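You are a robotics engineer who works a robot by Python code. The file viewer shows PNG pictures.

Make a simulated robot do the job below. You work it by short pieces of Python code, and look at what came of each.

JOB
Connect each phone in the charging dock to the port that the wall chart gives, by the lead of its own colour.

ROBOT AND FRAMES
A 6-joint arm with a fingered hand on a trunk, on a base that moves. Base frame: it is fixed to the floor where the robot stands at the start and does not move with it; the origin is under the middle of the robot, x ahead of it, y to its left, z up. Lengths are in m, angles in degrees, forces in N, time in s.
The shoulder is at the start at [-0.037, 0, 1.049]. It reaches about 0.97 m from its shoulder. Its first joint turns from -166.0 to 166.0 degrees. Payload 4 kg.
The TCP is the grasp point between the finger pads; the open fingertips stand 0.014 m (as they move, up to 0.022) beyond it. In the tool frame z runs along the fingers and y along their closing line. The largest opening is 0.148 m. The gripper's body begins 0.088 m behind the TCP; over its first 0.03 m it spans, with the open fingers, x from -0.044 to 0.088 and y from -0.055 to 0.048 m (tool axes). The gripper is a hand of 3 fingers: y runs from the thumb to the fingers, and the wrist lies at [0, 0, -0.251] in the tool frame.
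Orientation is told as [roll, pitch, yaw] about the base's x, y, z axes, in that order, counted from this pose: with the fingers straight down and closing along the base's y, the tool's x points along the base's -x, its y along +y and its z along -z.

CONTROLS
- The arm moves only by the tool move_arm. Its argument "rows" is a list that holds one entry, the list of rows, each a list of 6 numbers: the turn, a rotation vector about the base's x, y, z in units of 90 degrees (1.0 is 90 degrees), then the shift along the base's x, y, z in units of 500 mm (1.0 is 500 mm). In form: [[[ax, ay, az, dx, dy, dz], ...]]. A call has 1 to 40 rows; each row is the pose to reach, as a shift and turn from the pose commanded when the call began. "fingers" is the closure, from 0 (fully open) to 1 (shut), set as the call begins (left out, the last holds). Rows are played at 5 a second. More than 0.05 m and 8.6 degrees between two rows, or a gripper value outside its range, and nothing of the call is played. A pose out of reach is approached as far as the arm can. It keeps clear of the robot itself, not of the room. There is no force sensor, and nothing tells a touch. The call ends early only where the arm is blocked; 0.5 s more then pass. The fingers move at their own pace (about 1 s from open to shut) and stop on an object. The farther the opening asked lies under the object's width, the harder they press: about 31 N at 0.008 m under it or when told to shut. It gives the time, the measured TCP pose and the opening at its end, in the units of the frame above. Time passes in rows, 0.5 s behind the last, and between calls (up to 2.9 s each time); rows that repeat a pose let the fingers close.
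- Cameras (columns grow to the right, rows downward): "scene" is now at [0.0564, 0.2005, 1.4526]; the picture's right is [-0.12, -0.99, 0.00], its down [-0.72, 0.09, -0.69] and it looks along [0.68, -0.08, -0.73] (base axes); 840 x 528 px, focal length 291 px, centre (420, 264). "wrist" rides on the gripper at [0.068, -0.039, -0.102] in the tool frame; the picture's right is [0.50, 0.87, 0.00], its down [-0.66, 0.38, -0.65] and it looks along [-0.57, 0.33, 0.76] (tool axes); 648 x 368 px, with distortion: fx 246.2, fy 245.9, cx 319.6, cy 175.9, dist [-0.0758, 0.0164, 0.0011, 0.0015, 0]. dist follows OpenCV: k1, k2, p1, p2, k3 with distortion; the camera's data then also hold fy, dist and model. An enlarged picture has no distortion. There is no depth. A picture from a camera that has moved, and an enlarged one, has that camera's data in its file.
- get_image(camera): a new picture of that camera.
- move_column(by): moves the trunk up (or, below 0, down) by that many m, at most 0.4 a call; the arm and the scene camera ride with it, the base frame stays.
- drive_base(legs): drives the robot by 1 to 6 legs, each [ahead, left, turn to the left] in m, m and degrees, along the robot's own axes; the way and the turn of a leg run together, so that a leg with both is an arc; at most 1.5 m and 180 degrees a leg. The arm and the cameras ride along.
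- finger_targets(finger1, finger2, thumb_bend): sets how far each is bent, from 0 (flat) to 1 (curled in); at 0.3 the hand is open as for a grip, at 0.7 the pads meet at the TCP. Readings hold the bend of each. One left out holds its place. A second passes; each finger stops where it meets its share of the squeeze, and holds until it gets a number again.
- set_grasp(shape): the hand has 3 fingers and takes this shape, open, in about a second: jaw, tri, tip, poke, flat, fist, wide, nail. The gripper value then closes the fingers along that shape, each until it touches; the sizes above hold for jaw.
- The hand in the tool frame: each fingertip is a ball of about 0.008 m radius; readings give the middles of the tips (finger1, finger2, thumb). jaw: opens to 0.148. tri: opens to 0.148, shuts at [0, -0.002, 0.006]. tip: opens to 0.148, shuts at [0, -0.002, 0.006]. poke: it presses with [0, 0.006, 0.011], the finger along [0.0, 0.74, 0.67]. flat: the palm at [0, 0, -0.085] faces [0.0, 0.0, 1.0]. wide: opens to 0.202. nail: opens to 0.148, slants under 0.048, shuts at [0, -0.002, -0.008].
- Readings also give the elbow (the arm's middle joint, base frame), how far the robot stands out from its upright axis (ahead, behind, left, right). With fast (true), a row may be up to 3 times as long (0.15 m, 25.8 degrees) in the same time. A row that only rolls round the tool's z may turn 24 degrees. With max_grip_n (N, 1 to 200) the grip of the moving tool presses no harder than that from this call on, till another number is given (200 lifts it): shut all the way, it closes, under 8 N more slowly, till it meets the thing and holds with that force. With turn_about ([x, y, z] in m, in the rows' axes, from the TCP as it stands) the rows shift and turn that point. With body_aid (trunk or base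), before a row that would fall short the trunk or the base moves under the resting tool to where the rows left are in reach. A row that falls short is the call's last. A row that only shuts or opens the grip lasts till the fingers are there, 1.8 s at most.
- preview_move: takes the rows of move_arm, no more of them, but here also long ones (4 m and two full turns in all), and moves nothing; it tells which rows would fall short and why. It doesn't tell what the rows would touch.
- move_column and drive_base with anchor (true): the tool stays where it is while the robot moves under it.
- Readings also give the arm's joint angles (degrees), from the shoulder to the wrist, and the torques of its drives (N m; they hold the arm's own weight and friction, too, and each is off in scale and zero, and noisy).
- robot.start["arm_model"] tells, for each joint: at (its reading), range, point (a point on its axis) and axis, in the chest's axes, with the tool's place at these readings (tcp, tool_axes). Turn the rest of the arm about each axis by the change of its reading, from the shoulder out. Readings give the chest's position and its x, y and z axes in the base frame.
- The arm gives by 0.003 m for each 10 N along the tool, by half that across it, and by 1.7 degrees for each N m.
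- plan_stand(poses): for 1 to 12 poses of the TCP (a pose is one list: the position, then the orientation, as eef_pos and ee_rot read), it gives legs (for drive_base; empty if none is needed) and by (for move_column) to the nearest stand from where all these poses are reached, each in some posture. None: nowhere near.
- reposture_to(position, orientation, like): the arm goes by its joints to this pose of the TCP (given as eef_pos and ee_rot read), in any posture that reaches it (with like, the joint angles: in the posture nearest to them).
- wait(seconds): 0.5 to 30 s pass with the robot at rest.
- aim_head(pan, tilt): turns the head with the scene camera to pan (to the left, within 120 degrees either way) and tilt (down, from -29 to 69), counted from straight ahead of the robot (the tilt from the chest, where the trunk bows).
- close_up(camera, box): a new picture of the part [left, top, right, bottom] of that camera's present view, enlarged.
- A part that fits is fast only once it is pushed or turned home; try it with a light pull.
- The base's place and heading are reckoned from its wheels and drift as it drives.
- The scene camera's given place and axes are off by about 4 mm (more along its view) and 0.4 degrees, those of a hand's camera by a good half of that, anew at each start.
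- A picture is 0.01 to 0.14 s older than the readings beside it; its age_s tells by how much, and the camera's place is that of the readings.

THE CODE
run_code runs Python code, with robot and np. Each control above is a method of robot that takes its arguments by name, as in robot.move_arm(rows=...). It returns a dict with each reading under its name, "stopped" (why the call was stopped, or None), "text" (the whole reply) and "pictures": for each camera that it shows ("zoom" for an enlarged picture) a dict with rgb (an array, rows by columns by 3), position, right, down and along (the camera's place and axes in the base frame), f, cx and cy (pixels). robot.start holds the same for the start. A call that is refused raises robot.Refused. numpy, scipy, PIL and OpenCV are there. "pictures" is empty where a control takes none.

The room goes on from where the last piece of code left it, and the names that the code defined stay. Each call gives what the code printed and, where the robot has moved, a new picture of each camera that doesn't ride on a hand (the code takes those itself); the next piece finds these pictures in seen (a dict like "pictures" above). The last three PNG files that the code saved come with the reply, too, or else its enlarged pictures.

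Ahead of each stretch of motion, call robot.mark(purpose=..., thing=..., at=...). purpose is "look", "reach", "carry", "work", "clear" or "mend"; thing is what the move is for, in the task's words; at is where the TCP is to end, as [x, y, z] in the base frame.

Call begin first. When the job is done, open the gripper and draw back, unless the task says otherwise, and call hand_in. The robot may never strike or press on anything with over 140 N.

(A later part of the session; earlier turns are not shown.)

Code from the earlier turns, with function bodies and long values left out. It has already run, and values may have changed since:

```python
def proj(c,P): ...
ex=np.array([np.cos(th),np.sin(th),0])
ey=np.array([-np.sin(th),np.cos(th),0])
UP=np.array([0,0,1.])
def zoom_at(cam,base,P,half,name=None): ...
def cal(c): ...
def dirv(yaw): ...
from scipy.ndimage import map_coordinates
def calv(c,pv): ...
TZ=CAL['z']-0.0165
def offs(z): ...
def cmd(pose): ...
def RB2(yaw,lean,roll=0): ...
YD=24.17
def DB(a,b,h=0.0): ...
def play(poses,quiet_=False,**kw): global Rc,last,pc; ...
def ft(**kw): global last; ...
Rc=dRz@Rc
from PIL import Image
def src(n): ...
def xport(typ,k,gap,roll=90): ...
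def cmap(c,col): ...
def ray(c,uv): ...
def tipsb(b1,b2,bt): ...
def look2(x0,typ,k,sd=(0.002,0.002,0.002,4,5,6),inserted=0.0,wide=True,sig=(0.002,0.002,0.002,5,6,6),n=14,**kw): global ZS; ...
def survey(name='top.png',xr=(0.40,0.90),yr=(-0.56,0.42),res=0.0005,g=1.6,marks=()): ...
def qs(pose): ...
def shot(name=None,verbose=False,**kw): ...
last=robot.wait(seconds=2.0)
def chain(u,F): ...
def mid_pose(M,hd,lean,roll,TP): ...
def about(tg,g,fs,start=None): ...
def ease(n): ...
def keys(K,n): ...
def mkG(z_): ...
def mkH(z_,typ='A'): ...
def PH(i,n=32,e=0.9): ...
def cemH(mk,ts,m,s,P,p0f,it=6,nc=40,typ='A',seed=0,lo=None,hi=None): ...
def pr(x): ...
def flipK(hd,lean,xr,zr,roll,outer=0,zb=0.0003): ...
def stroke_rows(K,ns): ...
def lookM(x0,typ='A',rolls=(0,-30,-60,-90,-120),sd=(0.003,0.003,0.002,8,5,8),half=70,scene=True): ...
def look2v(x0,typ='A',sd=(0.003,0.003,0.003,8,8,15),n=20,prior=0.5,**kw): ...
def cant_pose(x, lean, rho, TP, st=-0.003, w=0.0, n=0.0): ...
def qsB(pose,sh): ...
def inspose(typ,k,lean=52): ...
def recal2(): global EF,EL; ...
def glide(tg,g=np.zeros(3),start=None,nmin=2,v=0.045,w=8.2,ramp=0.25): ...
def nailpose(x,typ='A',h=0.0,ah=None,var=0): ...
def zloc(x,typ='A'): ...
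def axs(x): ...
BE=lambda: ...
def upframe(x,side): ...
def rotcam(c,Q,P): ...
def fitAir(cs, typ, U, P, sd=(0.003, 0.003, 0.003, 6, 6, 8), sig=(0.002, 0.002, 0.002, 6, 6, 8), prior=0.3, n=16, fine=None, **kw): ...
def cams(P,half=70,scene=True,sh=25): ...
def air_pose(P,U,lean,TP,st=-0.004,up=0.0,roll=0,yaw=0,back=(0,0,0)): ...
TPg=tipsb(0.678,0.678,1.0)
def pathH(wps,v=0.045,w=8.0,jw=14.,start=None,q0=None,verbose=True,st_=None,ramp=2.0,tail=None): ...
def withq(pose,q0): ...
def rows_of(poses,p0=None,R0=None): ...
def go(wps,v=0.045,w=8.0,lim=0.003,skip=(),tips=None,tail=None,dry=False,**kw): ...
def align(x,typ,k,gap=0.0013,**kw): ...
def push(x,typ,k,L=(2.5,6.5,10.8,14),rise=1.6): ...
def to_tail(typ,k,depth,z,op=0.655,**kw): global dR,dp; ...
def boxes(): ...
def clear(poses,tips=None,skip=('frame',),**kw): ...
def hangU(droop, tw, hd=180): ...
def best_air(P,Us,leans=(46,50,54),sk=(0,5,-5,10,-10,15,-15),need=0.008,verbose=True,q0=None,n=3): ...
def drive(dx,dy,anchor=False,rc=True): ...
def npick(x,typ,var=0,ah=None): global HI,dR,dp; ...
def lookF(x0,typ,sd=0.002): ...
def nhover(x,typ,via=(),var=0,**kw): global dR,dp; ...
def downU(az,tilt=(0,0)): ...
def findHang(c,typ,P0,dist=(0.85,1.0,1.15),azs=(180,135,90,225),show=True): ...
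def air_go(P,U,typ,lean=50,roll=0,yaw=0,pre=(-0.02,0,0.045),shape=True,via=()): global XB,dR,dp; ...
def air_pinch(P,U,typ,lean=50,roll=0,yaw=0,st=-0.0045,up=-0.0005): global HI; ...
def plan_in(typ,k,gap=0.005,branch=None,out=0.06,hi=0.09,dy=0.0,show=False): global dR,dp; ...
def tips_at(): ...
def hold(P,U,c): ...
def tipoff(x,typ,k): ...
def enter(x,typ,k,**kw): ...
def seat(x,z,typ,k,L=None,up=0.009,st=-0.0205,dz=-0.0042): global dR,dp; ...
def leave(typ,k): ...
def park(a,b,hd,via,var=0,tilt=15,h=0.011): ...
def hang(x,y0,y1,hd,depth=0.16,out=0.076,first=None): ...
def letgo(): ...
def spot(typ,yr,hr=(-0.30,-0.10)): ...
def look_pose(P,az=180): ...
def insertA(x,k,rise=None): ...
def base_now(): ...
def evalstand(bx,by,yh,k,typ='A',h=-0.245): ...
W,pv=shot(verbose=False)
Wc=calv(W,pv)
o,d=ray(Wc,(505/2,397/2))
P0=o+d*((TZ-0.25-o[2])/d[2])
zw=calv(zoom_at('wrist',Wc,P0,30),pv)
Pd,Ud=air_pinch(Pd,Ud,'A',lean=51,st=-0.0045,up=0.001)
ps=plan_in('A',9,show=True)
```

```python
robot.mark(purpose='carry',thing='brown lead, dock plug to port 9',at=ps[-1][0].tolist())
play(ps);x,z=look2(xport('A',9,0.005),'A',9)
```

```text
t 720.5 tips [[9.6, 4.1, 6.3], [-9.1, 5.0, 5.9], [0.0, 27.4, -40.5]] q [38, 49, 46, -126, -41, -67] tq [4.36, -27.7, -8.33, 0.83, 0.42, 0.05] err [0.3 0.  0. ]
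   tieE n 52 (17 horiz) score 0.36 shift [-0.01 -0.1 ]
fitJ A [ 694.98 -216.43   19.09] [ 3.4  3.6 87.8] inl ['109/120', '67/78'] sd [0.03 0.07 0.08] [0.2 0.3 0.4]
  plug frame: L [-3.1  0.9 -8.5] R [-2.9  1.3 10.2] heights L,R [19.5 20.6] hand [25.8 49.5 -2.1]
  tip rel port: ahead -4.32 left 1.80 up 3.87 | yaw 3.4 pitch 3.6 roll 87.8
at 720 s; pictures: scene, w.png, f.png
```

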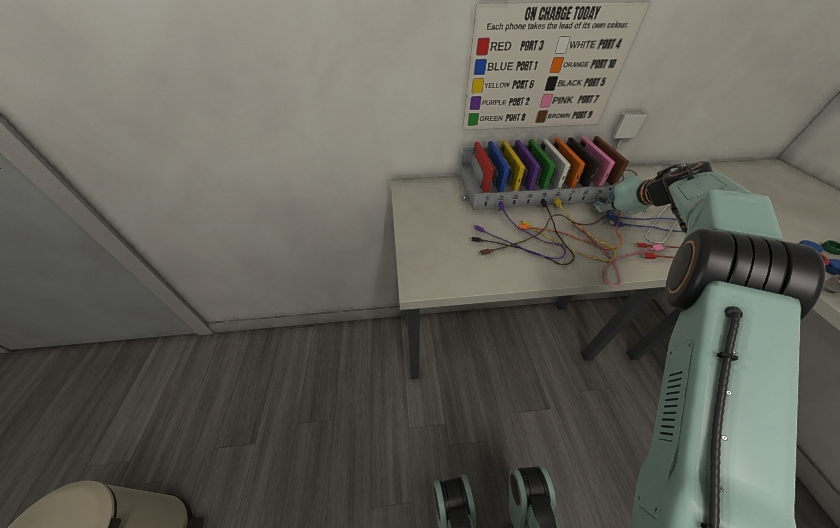

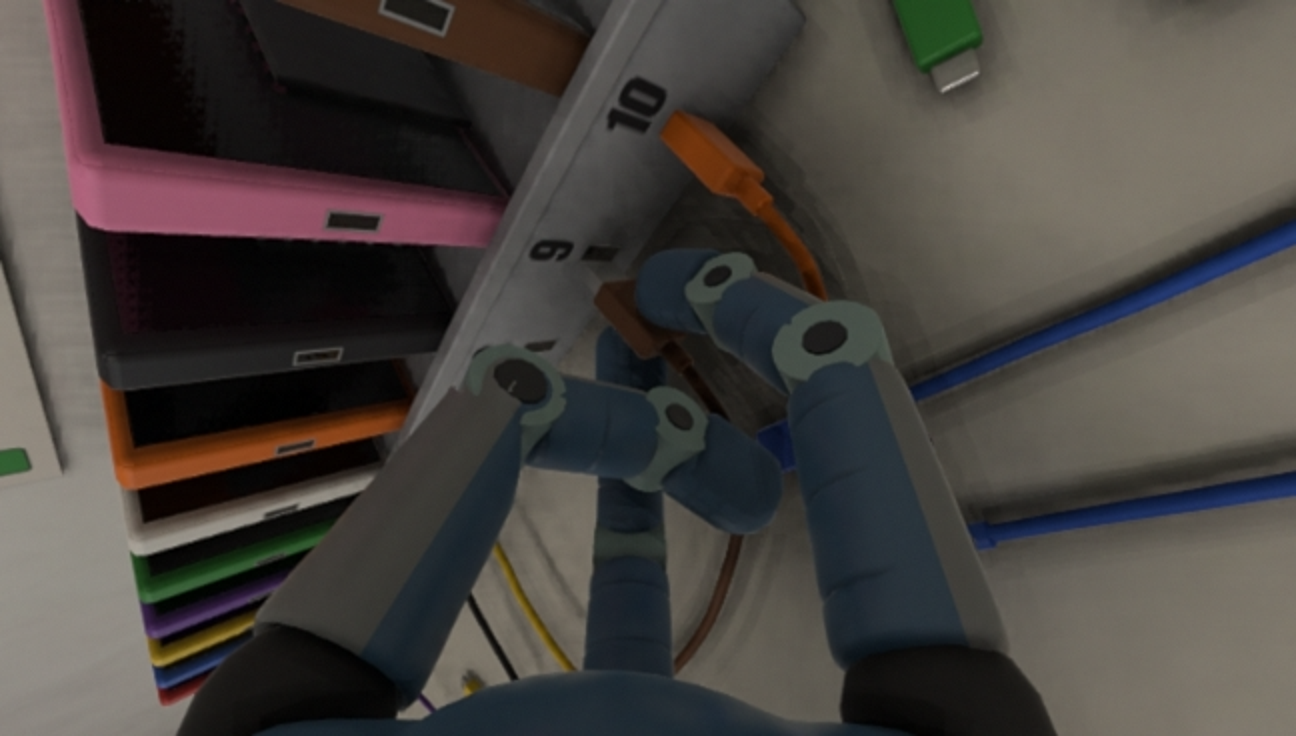

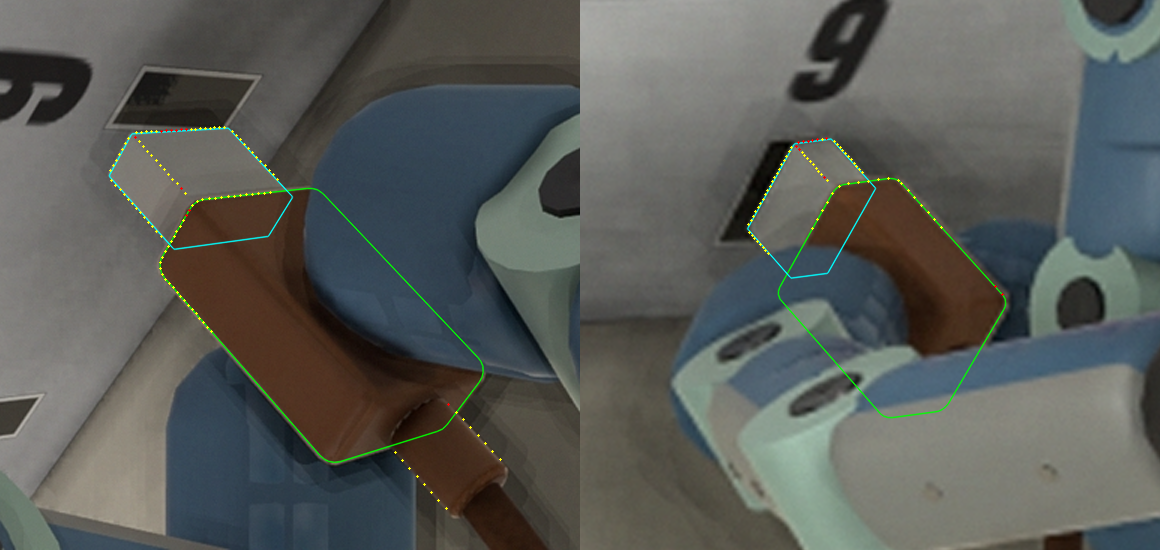

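```python
x,z=insertA(x,9)
```

```text
t 721.4 tips [[9.6, 4.1, 6.3], [-9.1, 5.0, 5.9], [0.0, 27.4, -40.5]] q [37, 51, 40, -136, -44, -53] tq [4.25, -28.09, -7.98, 0.65, 0.39, 0.08] err [0.7 0.5 1. ]
   tieE n 32 (13 horiz) score 0.40 shift [-0.02  0.06]
fitJ A [ 697.84 -216.61   17.19] [ 0.2 -0.3 90.3] inl ['104/123', '57/71'] sd [0.03 0.06 0.08] [0.2 0.3 0.4]
  plug frame: L [-2.9  0.7 -8.6] R [-2.8  1.1 10.1] heights L,R [17.9 18.2] hand [22.5 45.7  0.1]
  tip rel port: ahead -1.39 left 0.48 up 0.59 | yaw 0.2 pitch -0.3 roll 90.3
  tip rel port: ahead -1.39 left 0.48 up 0.59 | yaw 0.2 pitch -0.3 roll 90.3
t 722.4 tips [[10.3, 5.8, 6.4], [-7.0, 7.5, 5.4], [0.0, 27.4, -40.5]] q [36, 56, 30, -140, -48, -48] tq [3.44, -30.37, -8.98, 1.17, 0.87, 0.03] err [-0.2 -1.1  0. ]
   tieE n 16 (6 horiz) score 0.20 shift [-0.08  0.19]
fitJ A [ 703.22 -217.94   15.34] [ 2.3  2.9 85.7] inl ['58/65', '17/20'] sd [0.07 0.14 0.16] [0.5 0.6 1. ]
  plug frame: L [ 2.6  1.3 -7. ] R [ 3.2  0.4 10.4] heights L,R [16.2 16.7] hand [22.6 45.5  0.2]
  tip rel port: ahead 3.95 left -0.11 up -0.12 | yaw 2.3 pitch 2.9 roll 85.7
t 723.8 bend [0.65, 0.65, 1.0] tips [[15.0, 8.7, 6.3], [-15.2, 9.3, 5.6], [0.1, 27.7, -40.4]] 
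clearance {'table': (8.7, 'F1tip', 0), 'dock': (8.3, 'F2tip', 0), 'A10': (1.7, 'F1m', 0), 'A10r': (-2.7, 'F1m', 0)}
t 725.1 tips [[15.0, 8.7, 6.3], [-15.2, 9.3, 5.6], [0.1, 29.8, -37.1]] q [38, 46, 54, -117, -38, -74] tq [4.45, -26.55, -8.37, 0.64, 0.2, 0.11] err [-1.   0.9 -0.3]
   tieE n 54 (18 horiz) score 0.35 shift [-0.08 -0.02]
fitJ A [ 703.4  -217.71   14.9 ] [ 2.1  4.9 89.1] inl ['114/122', '54/66'] sd [0.03 0.04 0.04] [0.2 0.2 0.2]
  plug frame: L [-23.3   6.3 -17.3] R [-23.7   6.   12.9] heights L,R [18.9 19. ] hand [24.3 52.2 -0.2]
  tip rel port: ahead 4.09 left 0.04 up 0.15 | yaw 2.1 pitch 4.9 roll 89.1
t 725.8 tips [[15.0, 8.7, 6.3], [-15.2, 9.3, 5.6], [0.1, 29.8, -37.1]] q [39, 47, 52, -117, -40, -74] tq [4.85, -27.44, -8.23, 0.76, 0.26, 0.01] err [ 1.2  1.2 -0.6]
t 727.1 bend [0.7, 0.69, 1.0] tips [[8.0, 4.1, 5.8], [-6.4, 3.7, 5.9], [0.2, 27.4, -38.8]] 
L 18.1 c [-0.   1.5 -0.8]
t 728.7 tips [[7.9, 5.9, 6.9], [-8.3, 6.7, 5.6], [0.1, 27.4, -40.5]] q [38, 49, 47, -121, -41, -68] tq [-3.56, -27.61, -11.3, 2.62, 1.21, 0.12] err [-4.9 -3.9  5.2]
   tieE n 19 (7 horiz) score 0.35 shift [0.1  0.07]
fitJ A [ 708.58 -218.08   16.26] [ 3.6  0.5 91.3] inl ['70/71', '31/33'] sd [0.05 0.08 0.08] [0.5 0.7 0.4]
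  plug frame: L [-16.5   7.1  -8.1] R [-16.    7.2   8.1] heights L,R [23.4 23.1] hand [24.7 51.9  0.3]
  tip rel port: ahead 9.31 left 0.23 up -0.06 | yaw 3.6 pitch 0.5 roll 91.3
DEPTH [ 9.3141  0.2253 -0.0587]
at 729 s; pictures: scene, w.png, f.png
```

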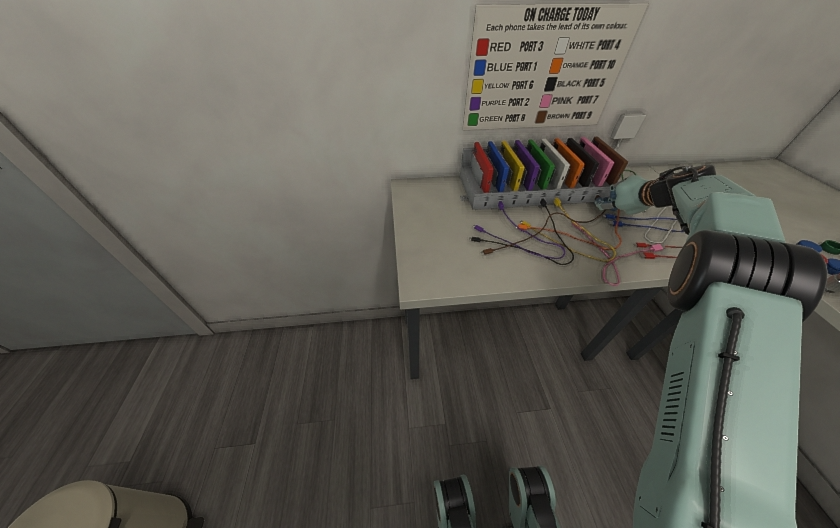

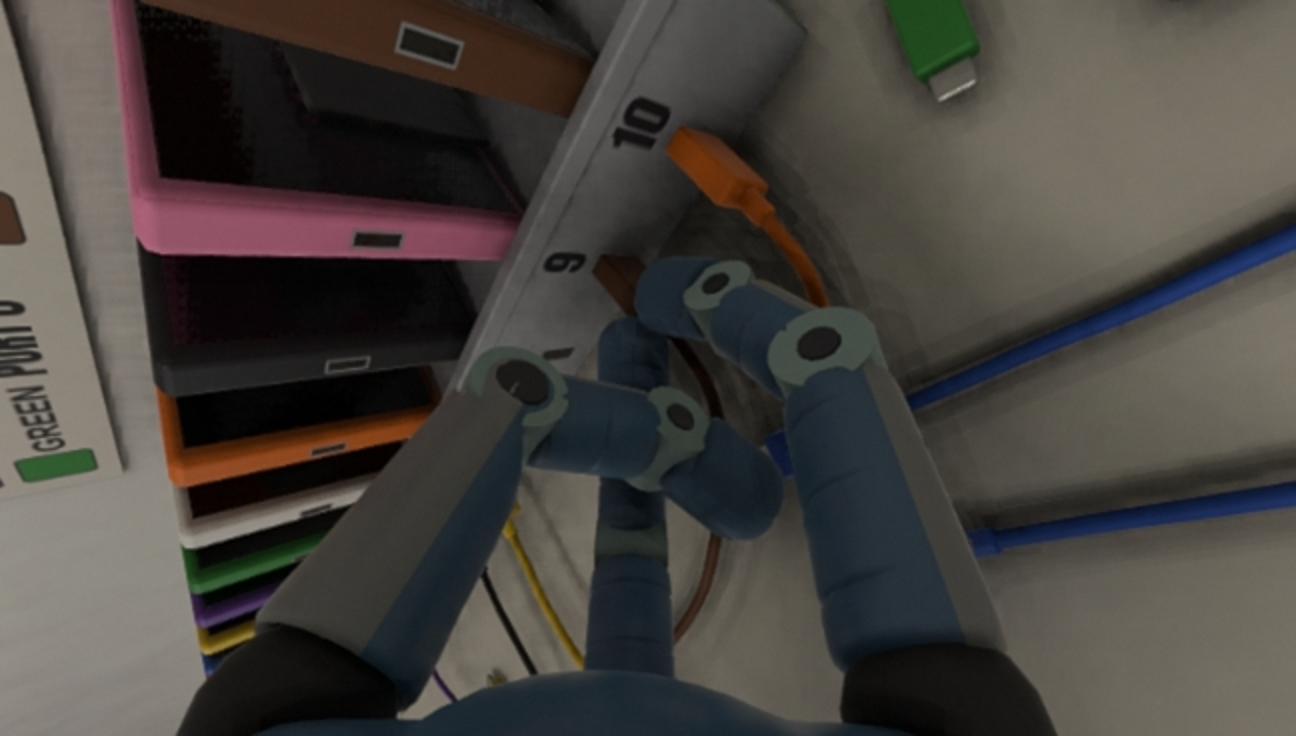

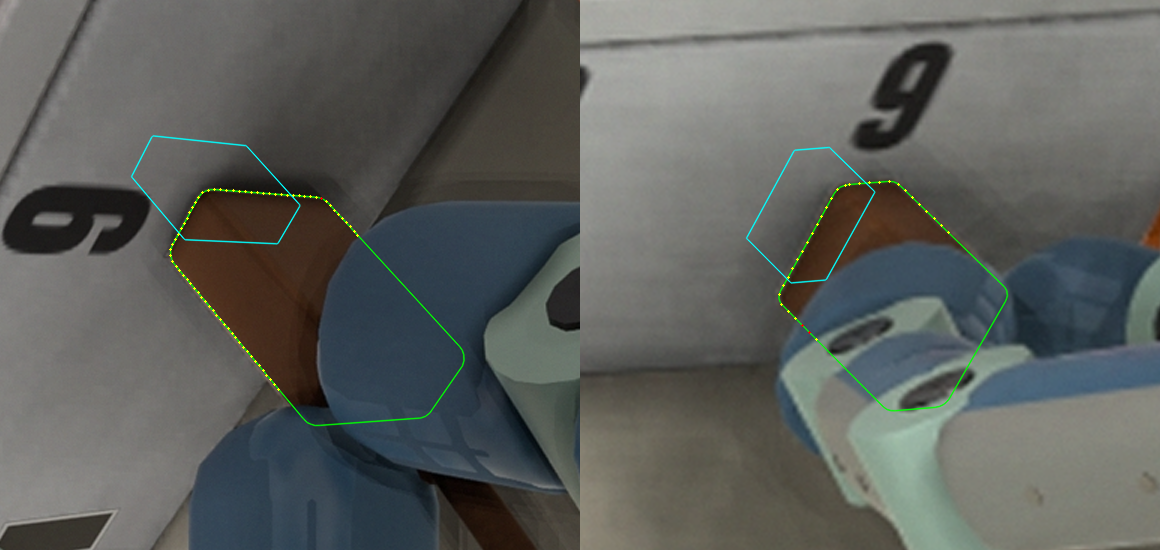

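```python
ps=leave('A',9);ps+= [(ps[-1][0]-ex*0.022+UP*0.03,Rc),(ps[-1][0]-ex*0.04+UP*0.06,Rc)]
robot.mark(purpose='clear',thing='brown lead, dock plug',at=ps[-1][0].tolist());play(ps)
im=survey('top.png',xr=(0.40,0.90),yr=(-0.56,0.30),res=0.0006)
W=robot.get_image(camera='wrist')['pictures']['wrist'];Image.fromarray(np.clip(W['rgb']*1.5,0,255).astype(np.uint8)).resize((1296,736),Image.BICUBIC).save('w.png')
```

```text
t 730.2 tips [[8.4, 3.0, 7.8], [-6.3, 1.3, 5.9], [0.2, 26.5, -42.3]] q [43, 35, 61, -119, -44, -72] tq [4.21, -25.14, -8.33, 0.74, 0.19, 0.09] err [ 0.  -0.6  0. ]
at 730 s; pictures: scene, top.png, w.png
```

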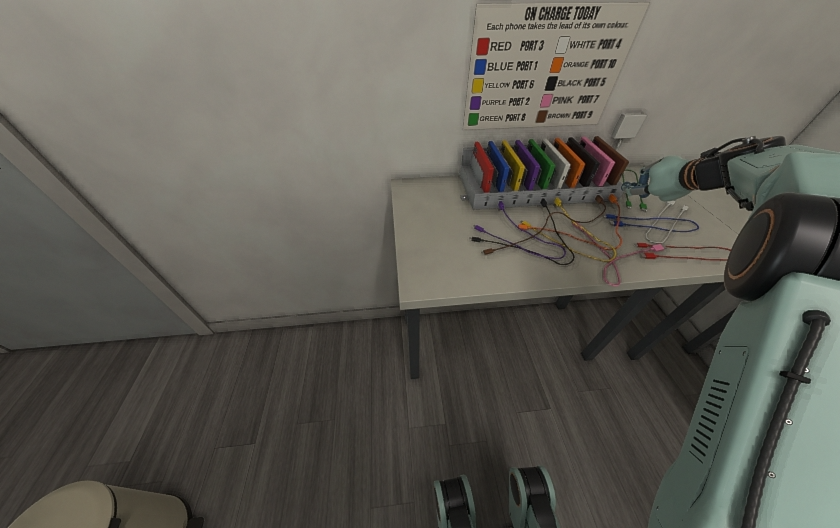

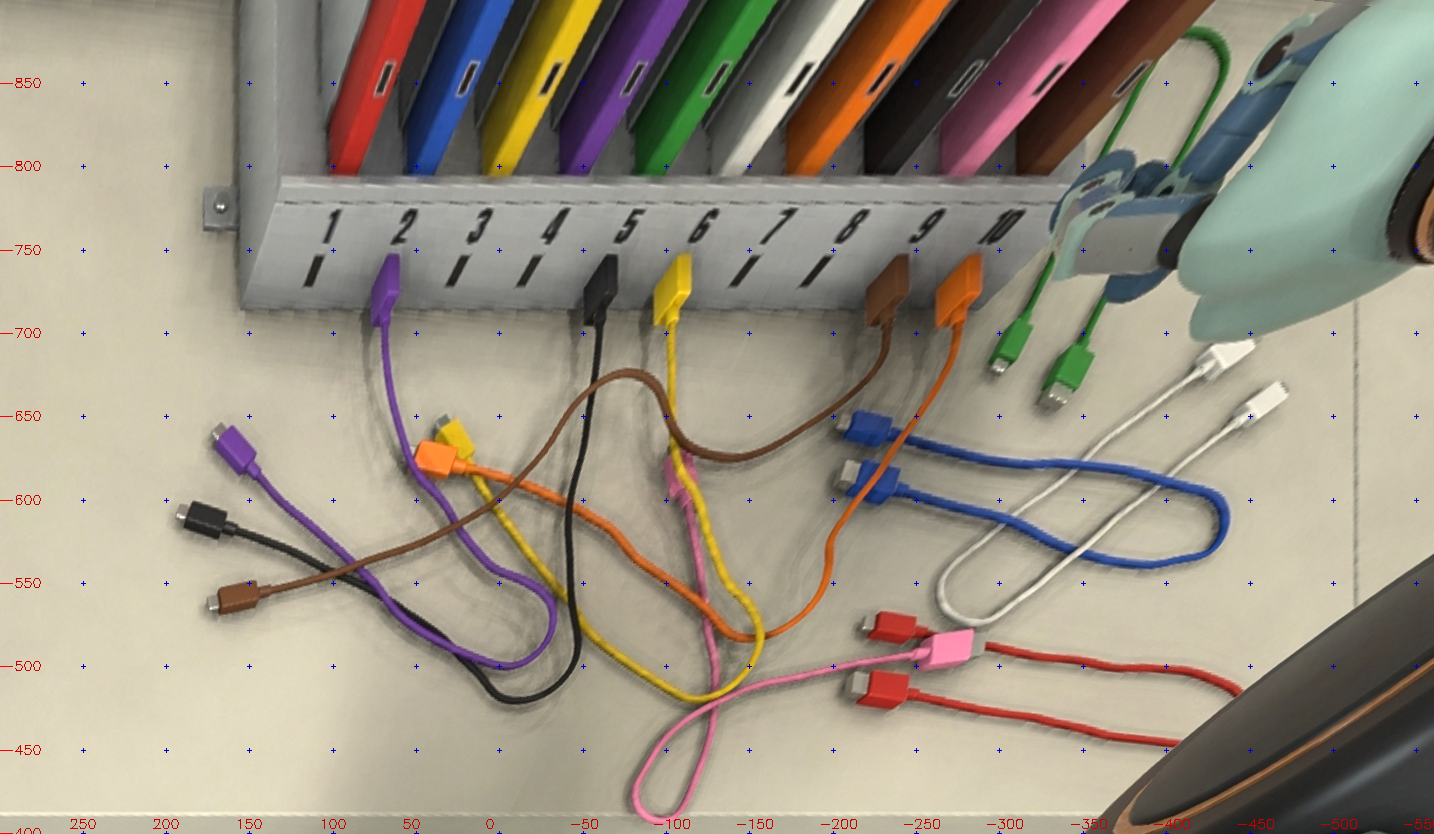

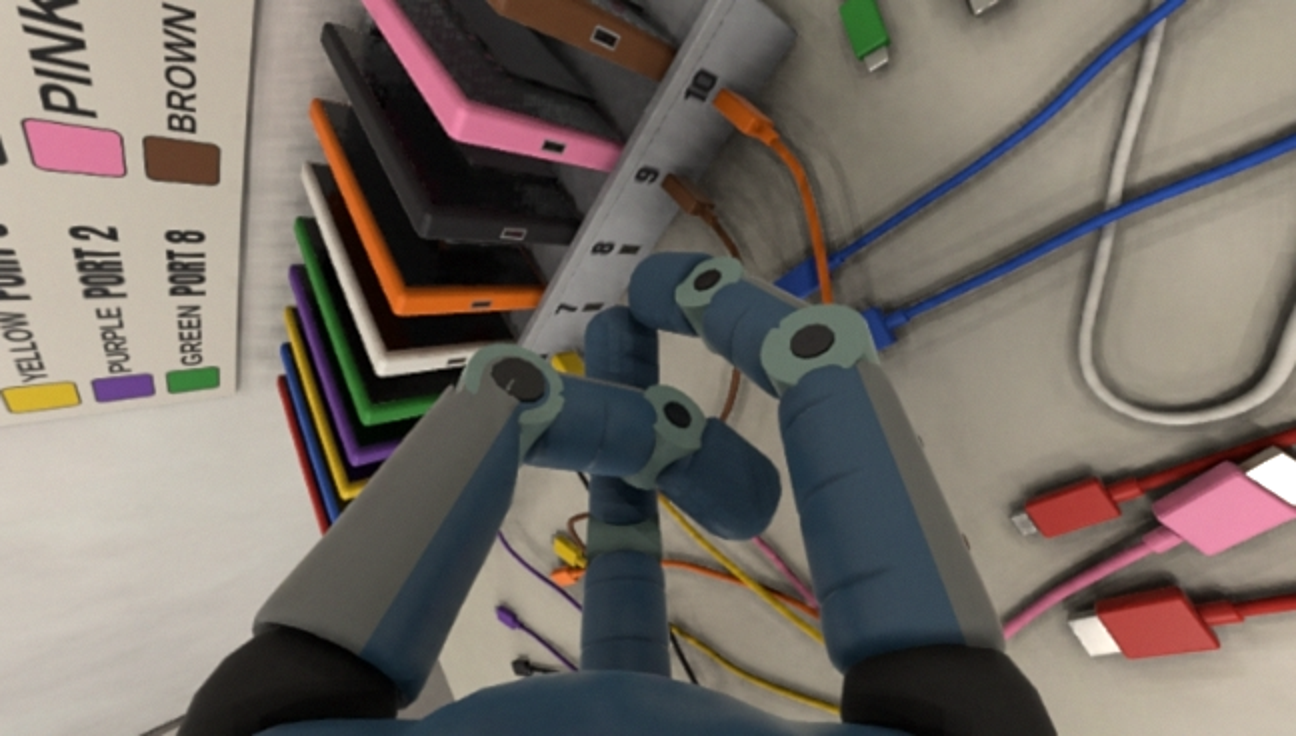

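```python
def sz(P,half,name,g=1.7,cam='scene'):
    if cam=='scene':
        S=robot.get_image(camera='scene')['pictures']['scene'];z_=zoom_at('scene',cal(S),P,half)
    else:
        W,pv=shot(verbose=False);z_=zoom_at('wrist',calv(W,pv),P,half)
    a=np.clip(z_['rgb'].astype(float)*g,0,255).astype(np.uint8);Image.fromarray(a).resize((1260,int(1260*a.shape[0]/a.shape[1])),Image.BICUBIC).save(name);return z_
sz(DB(0.50,-0.19),50,'a.png');sz(DB(0.60,-0.35),45,'b.png');sz(DB(0.51,-0.25),90,'c.png',cam='wrist');
```

```text
at 730 s; pictures: a.png, b.png, c.png
```

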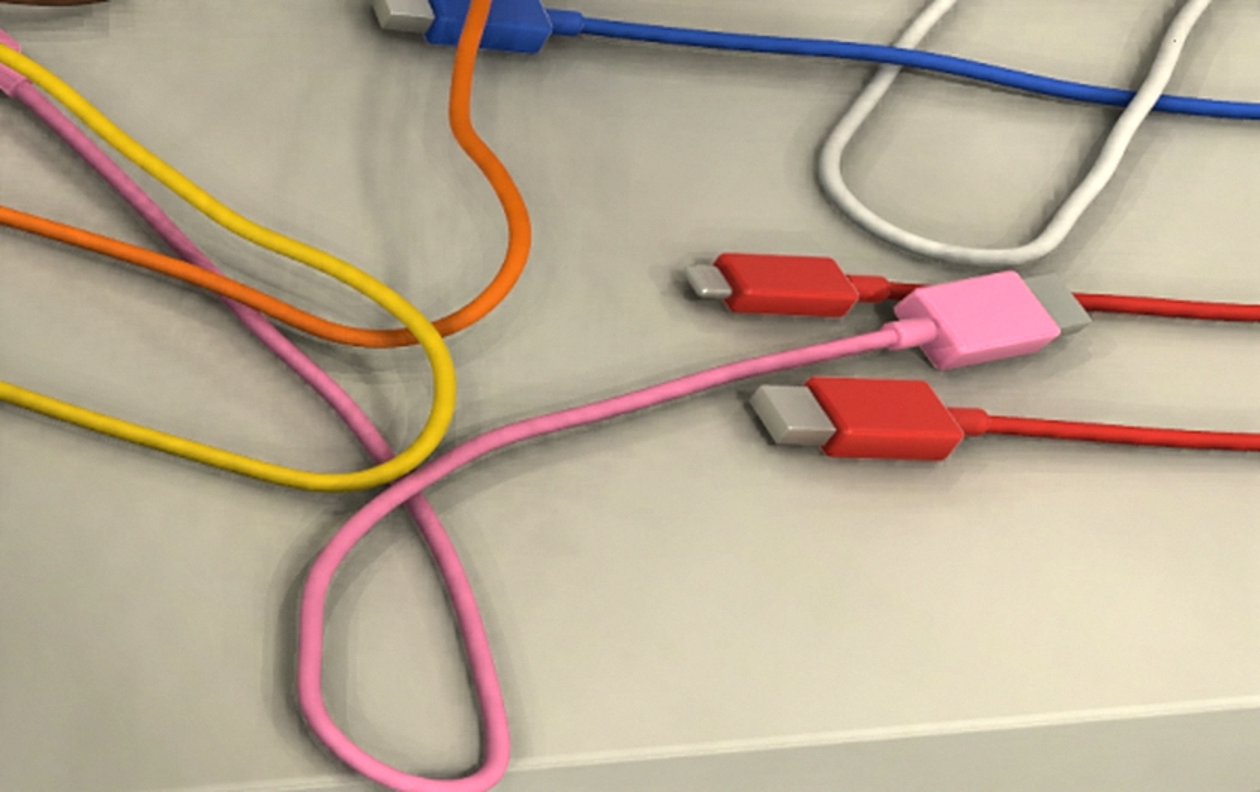

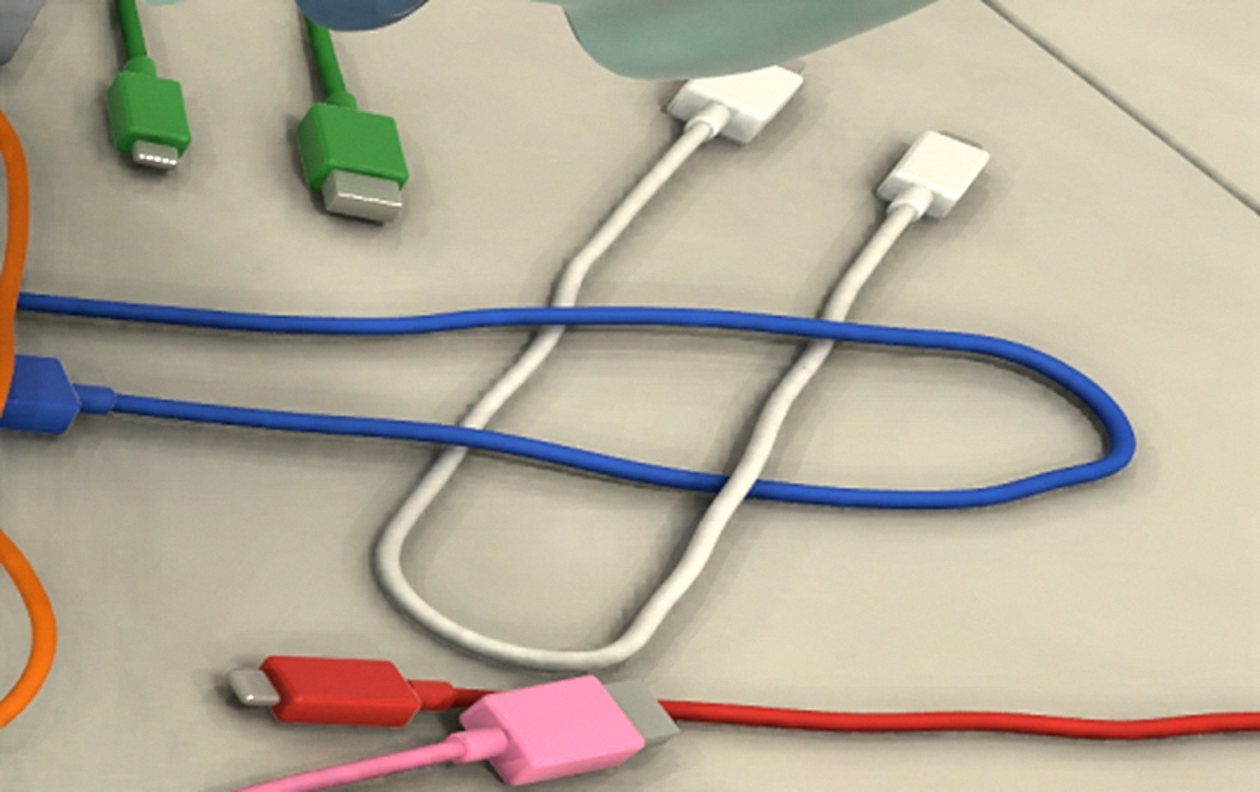

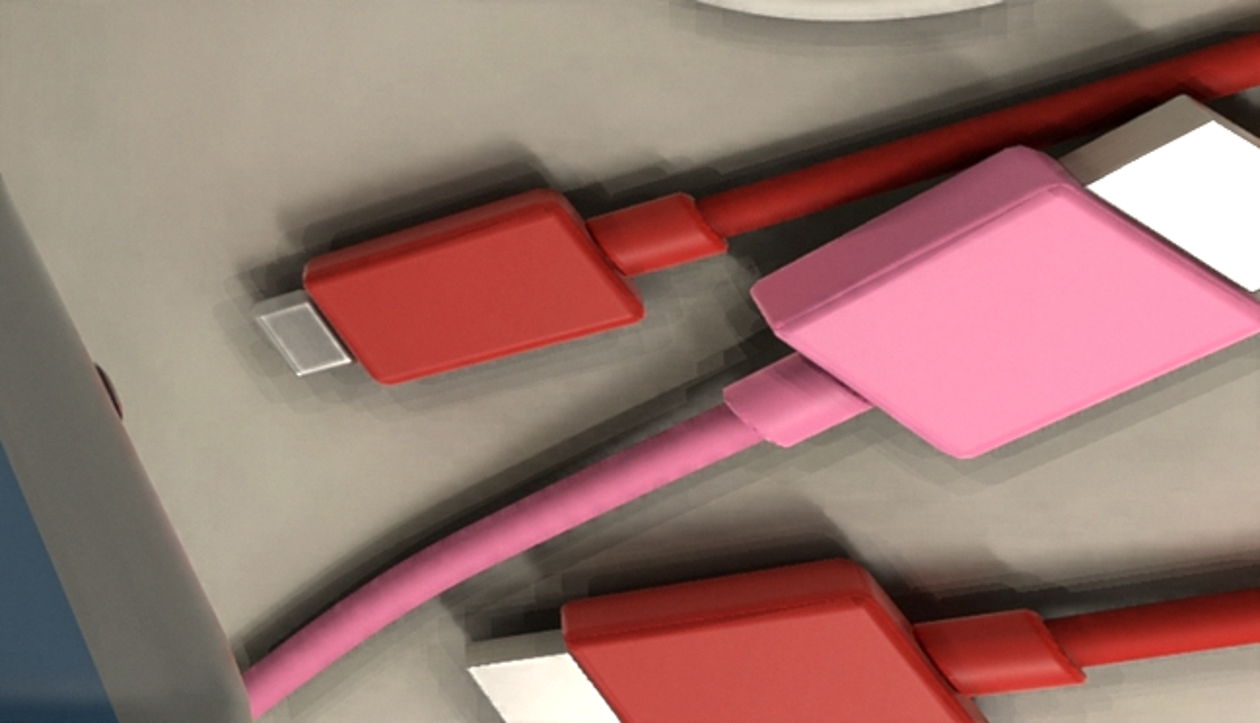

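```python
S=robot.get_image(camera='scene')['pictures']['scene'];Sc=cal(S)
for uv in((778,272),(838,318),(783,157),(700,205),(655,170),(808,262)):
    o,d=ray(Sc,uv);P=o+d*((TZ-o[2])/d[2]);print(uv,np.round(BE()@(P-[0,0,TZ])*1e3))
for uv in((586,358),(632,358),(688,348)):
    o,d=ray(Sc,uv);P=o+d*((0-o[2])/d[2]);print('foot',uv,np.round(BE()@(P-[0,0,TZ])*1e3))
print({k:v for k,v in last.items() if k not in('pictures','text')})
```

```text
(778, 272) [ 408. -499.    0.]
(838, 318) [ 282. -502.    0.]
(783, 157) [  916. -1050.     0.]
(700, 205) [ 672. -519.    0.]
(655, 170) [ 876. -520.    0.]
(808, 262) [ 430. -601.    0.]
foot (586, 358) [ 578. -468. -799.]
foot (632, 358) [ 555. -685. -799.]
foot (688, 348) [ 575. -986. -799.]
{'stopped': None, 't': 730.2, 'eef_pos': [0.6657, 0.0646, 0.9124], 'ee_rot': [-51.8, -0.2, 114.8], 'opening': 0.0396, 'shape': 'fingers', 'bend': [0.69, 0.71, 1.0], 'fingertips': [[0.0084, 0.003, 0.0078], [-0.0063, 0.0013, 0.0059], [0.0002, 0.0265, -0.0423]], 'joint angles': [42.6, 35.2, 0.0, 61.0, -119.0, -44.4, -72.4], 'joint torques': [4.21, -25.14, -0.44, -8.33, 0.74, 0.19, 0.09], 'elbow': [0.1629, 0.0922, 1.1276], "joints allow a turn about the tool's z of": [240.0, -100.0], 'trunk travel left (down, up)': [-0.05, 0.267], 'robot x, y, heading': [-0.107, 0.1484, 25.3], 'stands out': [0.686, 0.314, 0.343, 0.498], 'chest position': [-0.1564, 0.124, 0.9015], 'chest axes': [[0.8792, 0.4138, -0.2362], [-0.4259, 0.9048, 0.0], [0.2138, 0.1006, 0.9717]], 'head pan, tilt': [-6.8, 46.6]}
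at 730 s; pictures: none, as the robot has not moved
```

```python
zz=robot.close_up(camera='scene',box=[620,140,840,278])['pictures']['zoom'];Image.fromarray(np.clip(zz['rgb']*1.6,0,255).astype(np.uint8)).resize((1260,792),Image.BICUBIC).save('a.png')
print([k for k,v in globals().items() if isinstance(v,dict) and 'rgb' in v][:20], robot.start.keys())
Image.fromarray(robot.start['pictures']['scene']['rgb']).resize((1260,792),Image.BICUBIC).save('b.png')
```

```text
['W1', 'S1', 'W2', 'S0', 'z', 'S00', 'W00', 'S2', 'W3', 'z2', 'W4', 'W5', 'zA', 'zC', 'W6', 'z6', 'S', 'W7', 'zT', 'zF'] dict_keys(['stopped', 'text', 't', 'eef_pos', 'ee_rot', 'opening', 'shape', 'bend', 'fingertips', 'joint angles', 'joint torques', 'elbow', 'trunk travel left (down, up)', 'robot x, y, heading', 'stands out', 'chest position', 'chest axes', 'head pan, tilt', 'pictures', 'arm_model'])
at 730 s; pictures: a.png, b.png
```

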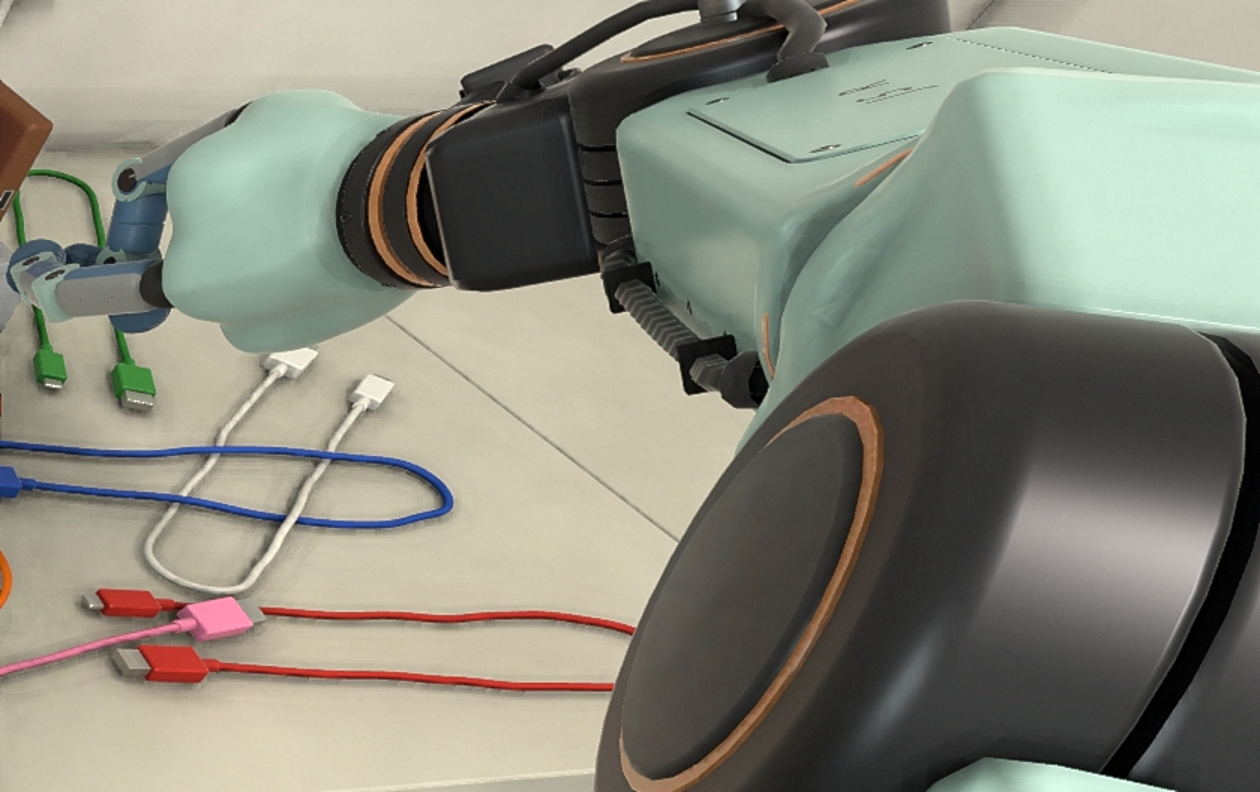

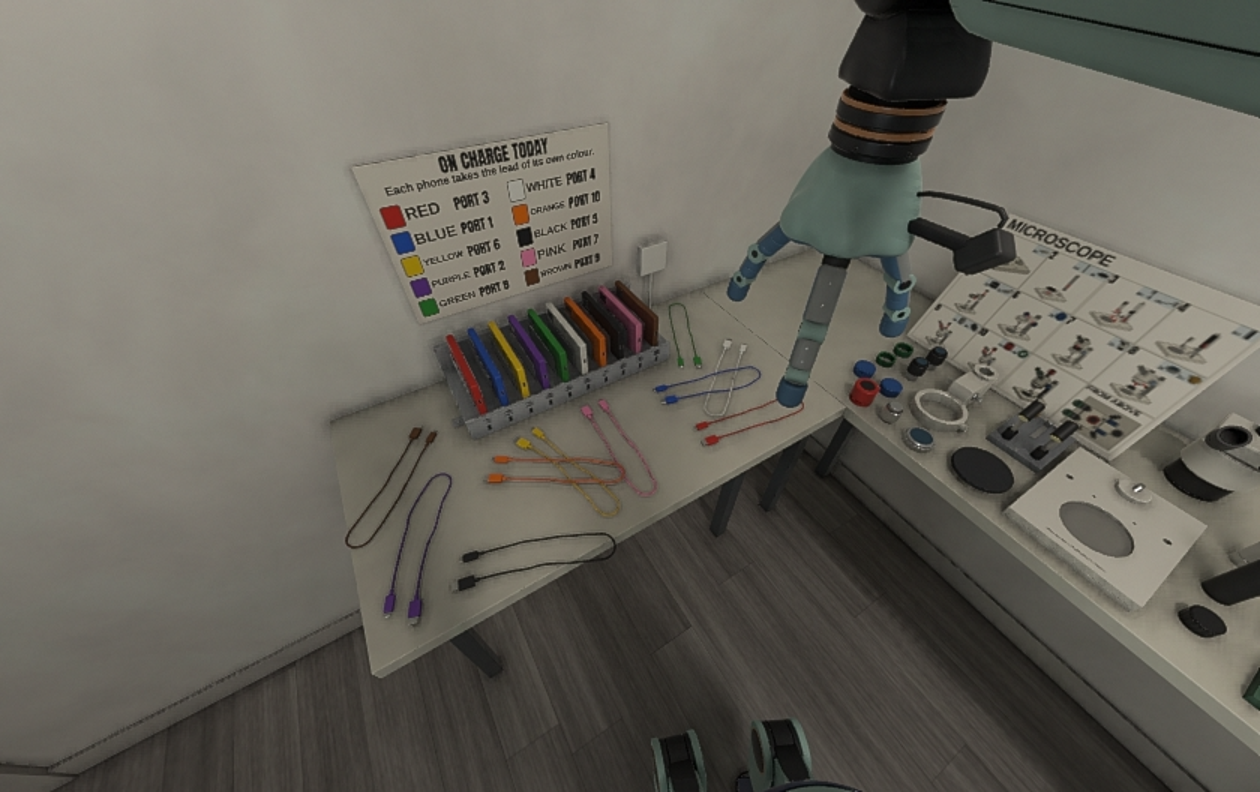

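```python
def cordpts(c,col,P,hd,L=0.012,w=0.007,n=13):
    # centre points (pixels) of a cord near P, running along heading hd
    m=cmap(c,col);a=dirv(YD+hd);o=np.array(c['position']);out=[]
    for s in np.linspace(-L,L,n):
        Q=P+a*s;b=np.cross(a,Q-o);b/=np.linalg.norm(b);t=np.linspace(-w,w,113);uv=proj(c,Q+t[:,None]*b);v=map_coordinates(m,[uv[:,1]-0.5,uv[:,0]-0.5],order=1,mode='constant',cval=-1)>0.1
        e=np.flatnonzero(np.diff(np.r_[0,v,0]));R_=[(t[i],t[j-1]) for i,j in zip(e[::2],e[1::2]) if 0.0022<t[j-1]-t[i]<0.0058 and i>0 and j<113]
        if R_: r=min(R_,key=lambda r:abs(r[0]+r[1]));out.append((Q+b*(r[0]+r[1])/2,r[1]-r[0]))
    return np.array([q for q,_ in out]),np.array([d for _,d in out])
def cordfit(cs,col,P,hd,sh=0.003,**kw):
    # line through P + lateral/height offsets that lies in each camera's plane of the cord
    from scipy.optimize import least_squares
    D=[cordpts(c,col,P,hd,**kw) for c in cs];a=dirv(YD+hd);l=np.cross(UP,a)
    def line(u): d=a+l*u[2]+UP*u[3];return P+l*u[0]+UP*u[1],d/np.linalg.norm(d)
    def res(u):
        p,d=line(u);r=[u[1]/sh,u[3]/0.08,u[2]/0.5,u[0]/0.01]
        for c,(Q,_) in zip(cs,D):
            if len(Q): o=np.array(c['position']);n_=np.cross(d,p-o);n_/=np.linalg.norm(n_);r+=list((Q-o)@n_/(0.0004*np.sqrt(len(Q))))
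        return np.array(r)
    u=least_squares(res,np.zeros(4),loss='soft_l1',x_scale=[1e-3,1e-3,0.1,0.1]).x;p,d=line(u);h2=np.degrees(np.arctan2(d@ey,d@ex))
    print('cord',np.round(BE()@(p-[0,0,TZ])*1e3,1),'hd %.1f slope %.2f'%(h2,d[2]),'pts',[len(q) for q,_ in D],'dia',[np.round(np.median(w_)*1e3,1) if len(w_) else None for _,w_ in D]);return p,h2
CUR='pink'
S=robot.get_image(camera='scene')['pictures']['scene'];Sc=cal(S);zs_=cal(zoom_at('scene',Sc,DB(0.492,-0.18,0.005),42))
Pk,hk=cordfit([zs_],'pink',DB(0.492,-0.18,0.005),100)
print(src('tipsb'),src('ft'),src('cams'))
for b_ in(0.66,0.665,0.68,0.69,0.7,0.71): print(b_,np.round(tipsb(b_,b_,1)[0]*1e3,1))
```

```text
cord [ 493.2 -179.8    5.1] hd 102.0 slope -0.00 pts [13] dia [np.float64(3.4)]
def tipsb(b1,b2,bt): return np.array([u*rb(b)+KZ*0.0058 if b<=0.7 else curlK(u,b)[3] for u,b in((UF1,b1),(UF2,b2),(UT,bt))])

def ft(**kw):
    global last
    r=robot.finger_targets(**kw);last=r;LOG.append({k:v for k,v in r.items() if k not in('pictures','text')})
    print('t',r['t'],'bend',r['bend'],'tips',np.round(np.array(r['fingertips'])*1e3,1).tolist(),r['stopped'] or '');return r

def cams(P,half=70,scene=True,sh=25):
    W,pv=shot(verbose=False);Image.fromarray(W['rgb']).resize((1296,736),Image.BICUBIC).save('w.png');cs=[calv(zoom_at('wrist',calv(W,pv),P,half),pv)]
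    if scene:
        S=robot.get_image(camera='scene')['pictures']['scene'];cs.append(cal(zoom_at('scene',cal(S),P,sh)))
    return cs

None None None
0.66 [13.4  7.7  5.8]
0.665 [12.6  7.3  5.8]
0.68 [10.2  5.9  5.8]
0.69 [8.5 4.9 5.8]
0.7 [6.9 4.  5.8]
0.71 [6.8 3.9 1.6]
at 730 s; pictures: 3418_zoom.png
```

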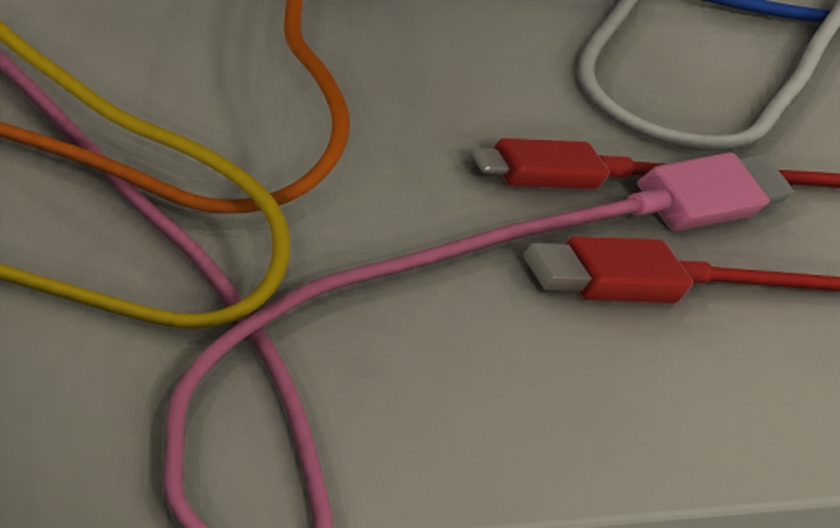

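```python
gK=np.array([0,0.0048,0.0058]);TK=tipsb(0.66,0.66,1)
def cordpose(P,hd,lean=0,h=0.008):
    R=RB2(YD+hd,lean,0);return np.r_[P[:2],TZ+h]-R@gK,R
dp,dR=np.array([0,0,0.001]),np.eye(3)
Pk=Pk+dirv(YD+hk)*(-0.002)
for le in(0,-10,-15,-20): print(le,qs(cordpose(Pk,hk,le)),qs(cordpose(Pk,hk,le,0.06)))
print(clear([cordpose(Pk,hk,-15)],TK,lim=0.03))
w=[cmd(cordpose(Pk,hk,-15,0.065)),cmd(cordpose(Pk,hk,-15,0.027))]
ps=go(w,tips=TK,dry=True)
for (p_,R_),q in list(zip(ps,pathH.q))[::2]: print(np.round(BE()@(p_-[0,0,TZ])*1e3),np.round(q))
```

```text
0 [[36, 39, 53, 8, 77, 41]] [[37, 39, 45, 8, 85, 42]]
-10 [[33, 33, 65, 0, 64, 47]] [[34, 31, 59, 0, 71, 46]]
-15 [[31, 30, 70, -5, 58, 51]] [[32, 28, 65, -4, 65, 49]]
-20 [[30, 28, 75, -11, 53, 56]] [[30, 26, 70, -10, 60, 54]]
clearance {'table': (0.8, 'F1tip', 0)}
{'table': (np.float64(0.0007592025323007803), np.str_('F1tip'), 0)}
rows 34 way [[43, 35, 61, -119, -45, -73], [32, 28, 64, -4, 66, 49], [32, 29, 68, -5, 61, 50]] J2min 19 J3 61 91 |J5|min 0
clearance all > 12 mm
[ 631. -219.  113.] [  43.   35.   62. -118.  -43.  -72.]
[ 623. -219.  113.] [  42.   31.   71. -112.  -36.  -66.]
[ 614. -218.  113.] [  40.   27.   79. -105.  -27.  -59.]
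[ 604. -217.  112.] [ 38.  24.  84. -97. -17. -52.]
[ 593. -215.  111.] [ 35.  21.  88. -90.  -8. -45.]
[ 582. -213.  110.] [ 33.  20.  91. -82.   0. -37.]
[ 572. -210.  108.] [ 30.  19.  91. -74.   9. -30.]
[ 561. -207.  107.] [ 28.  19.  90. -66.  17. -22.]
[ 551. -203.  105.] [ 26.  19.  88. -59.  25. -14.]
[ 542. -199.  103.] [ 25.  20.  86. -51.  32.  -7.]
[ 533. -195.  101.] [ 24.  21.  82. -44.  39.   1.]
[ 524. -191.   99.] [ 25.  22.  78. -36.  46.   9.]
[ 516. -187.   97.] [ 25.  23.  74. -29.  51.  17.]
[ 509. -183.   94.] [ 27.  24.  70. -21.  57.  25.]
[ 501. -180.   90.] [ 29.  25.  67. -14.  61.  33.]
[ 495. -177.   83.] [31. 27. 65. -7. 65. 43.]
[ 492. -176.   43.] [32. 29. 67. -4. 62. 50.]
at 730 s; pictures: scene
```

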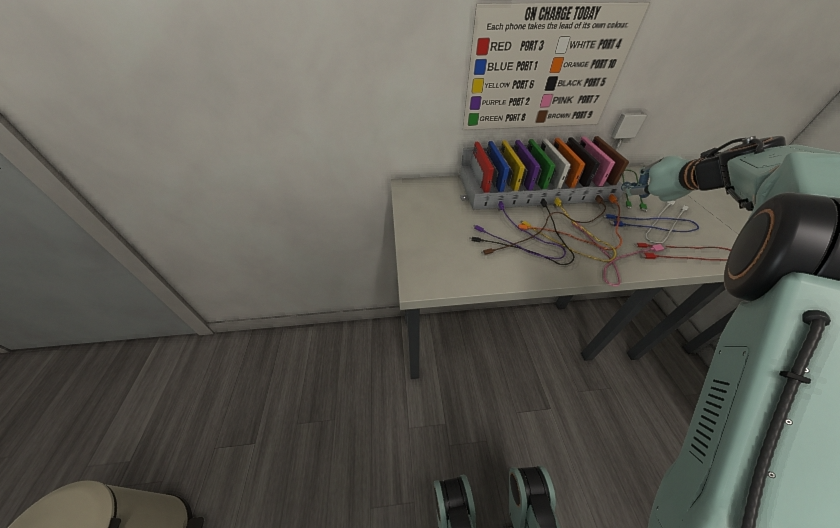

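```python
w=[cmd(cordpose(Pk,hk,0,0.065)),cmd(cordpose(Pk,hk,0,0.027))]
ps=go(w,tips=TK,dry=True)
robot.mark(purpose='reach',thing='pink lead, cord behind its dock plug',at=w[-1][0].tolist())
ft(finger1=0.66,finger2=0.66)
play(ps,max_grip_n=13)
W,pv=shot(verbose=False);Image.fromarray(W['rgb']).resize((1296,736),Image.BICUBIC).save('w.png');zw_=calv(zoom_at('wrist',calv(W,pv),Pk,70),pv)
Pk2,hk2=cordfit([zs_,zw_],'pink',Pk,hk);dp,dR=offs(zw_);print(dp)
```

```text
rows 35 way [[43, 35, 61, -119, -45, -73], [37, 39, 44, 8, 86, 42], [36, 39, 50, 8, 80, 42]] J2min 20 J3 44 90 |J5|min 1
clearance all > 12 mm
t 731.4 bend [0.66, 0.66, 1.0] tips [[12.9, 7.5, 6.4], [-13.0, 8.2, 6.6], [-0.4, 27.0, -42.4]] 
t 738.9 tips [[12.9, 7.5, 6.4], [-13.0, 8.2, 6.6], [-0.1, 28.1, -39.7]] q [36, 39, 50, 8, 80, 42] tq [3.87, -26.08, -7.37, 0.01, -0.07, 0.07] err [0.5 1.1 0.2]
no ports in view
cord [ 494.1 -181.6    4.3] hd 102.9 slope 0.01 pts [13, 7] dia [np.float64(3.4), np.float64(3.4)]
[ 0.     -0.0018  0.0004]
at 739 s; pictures: scene, w.png
```

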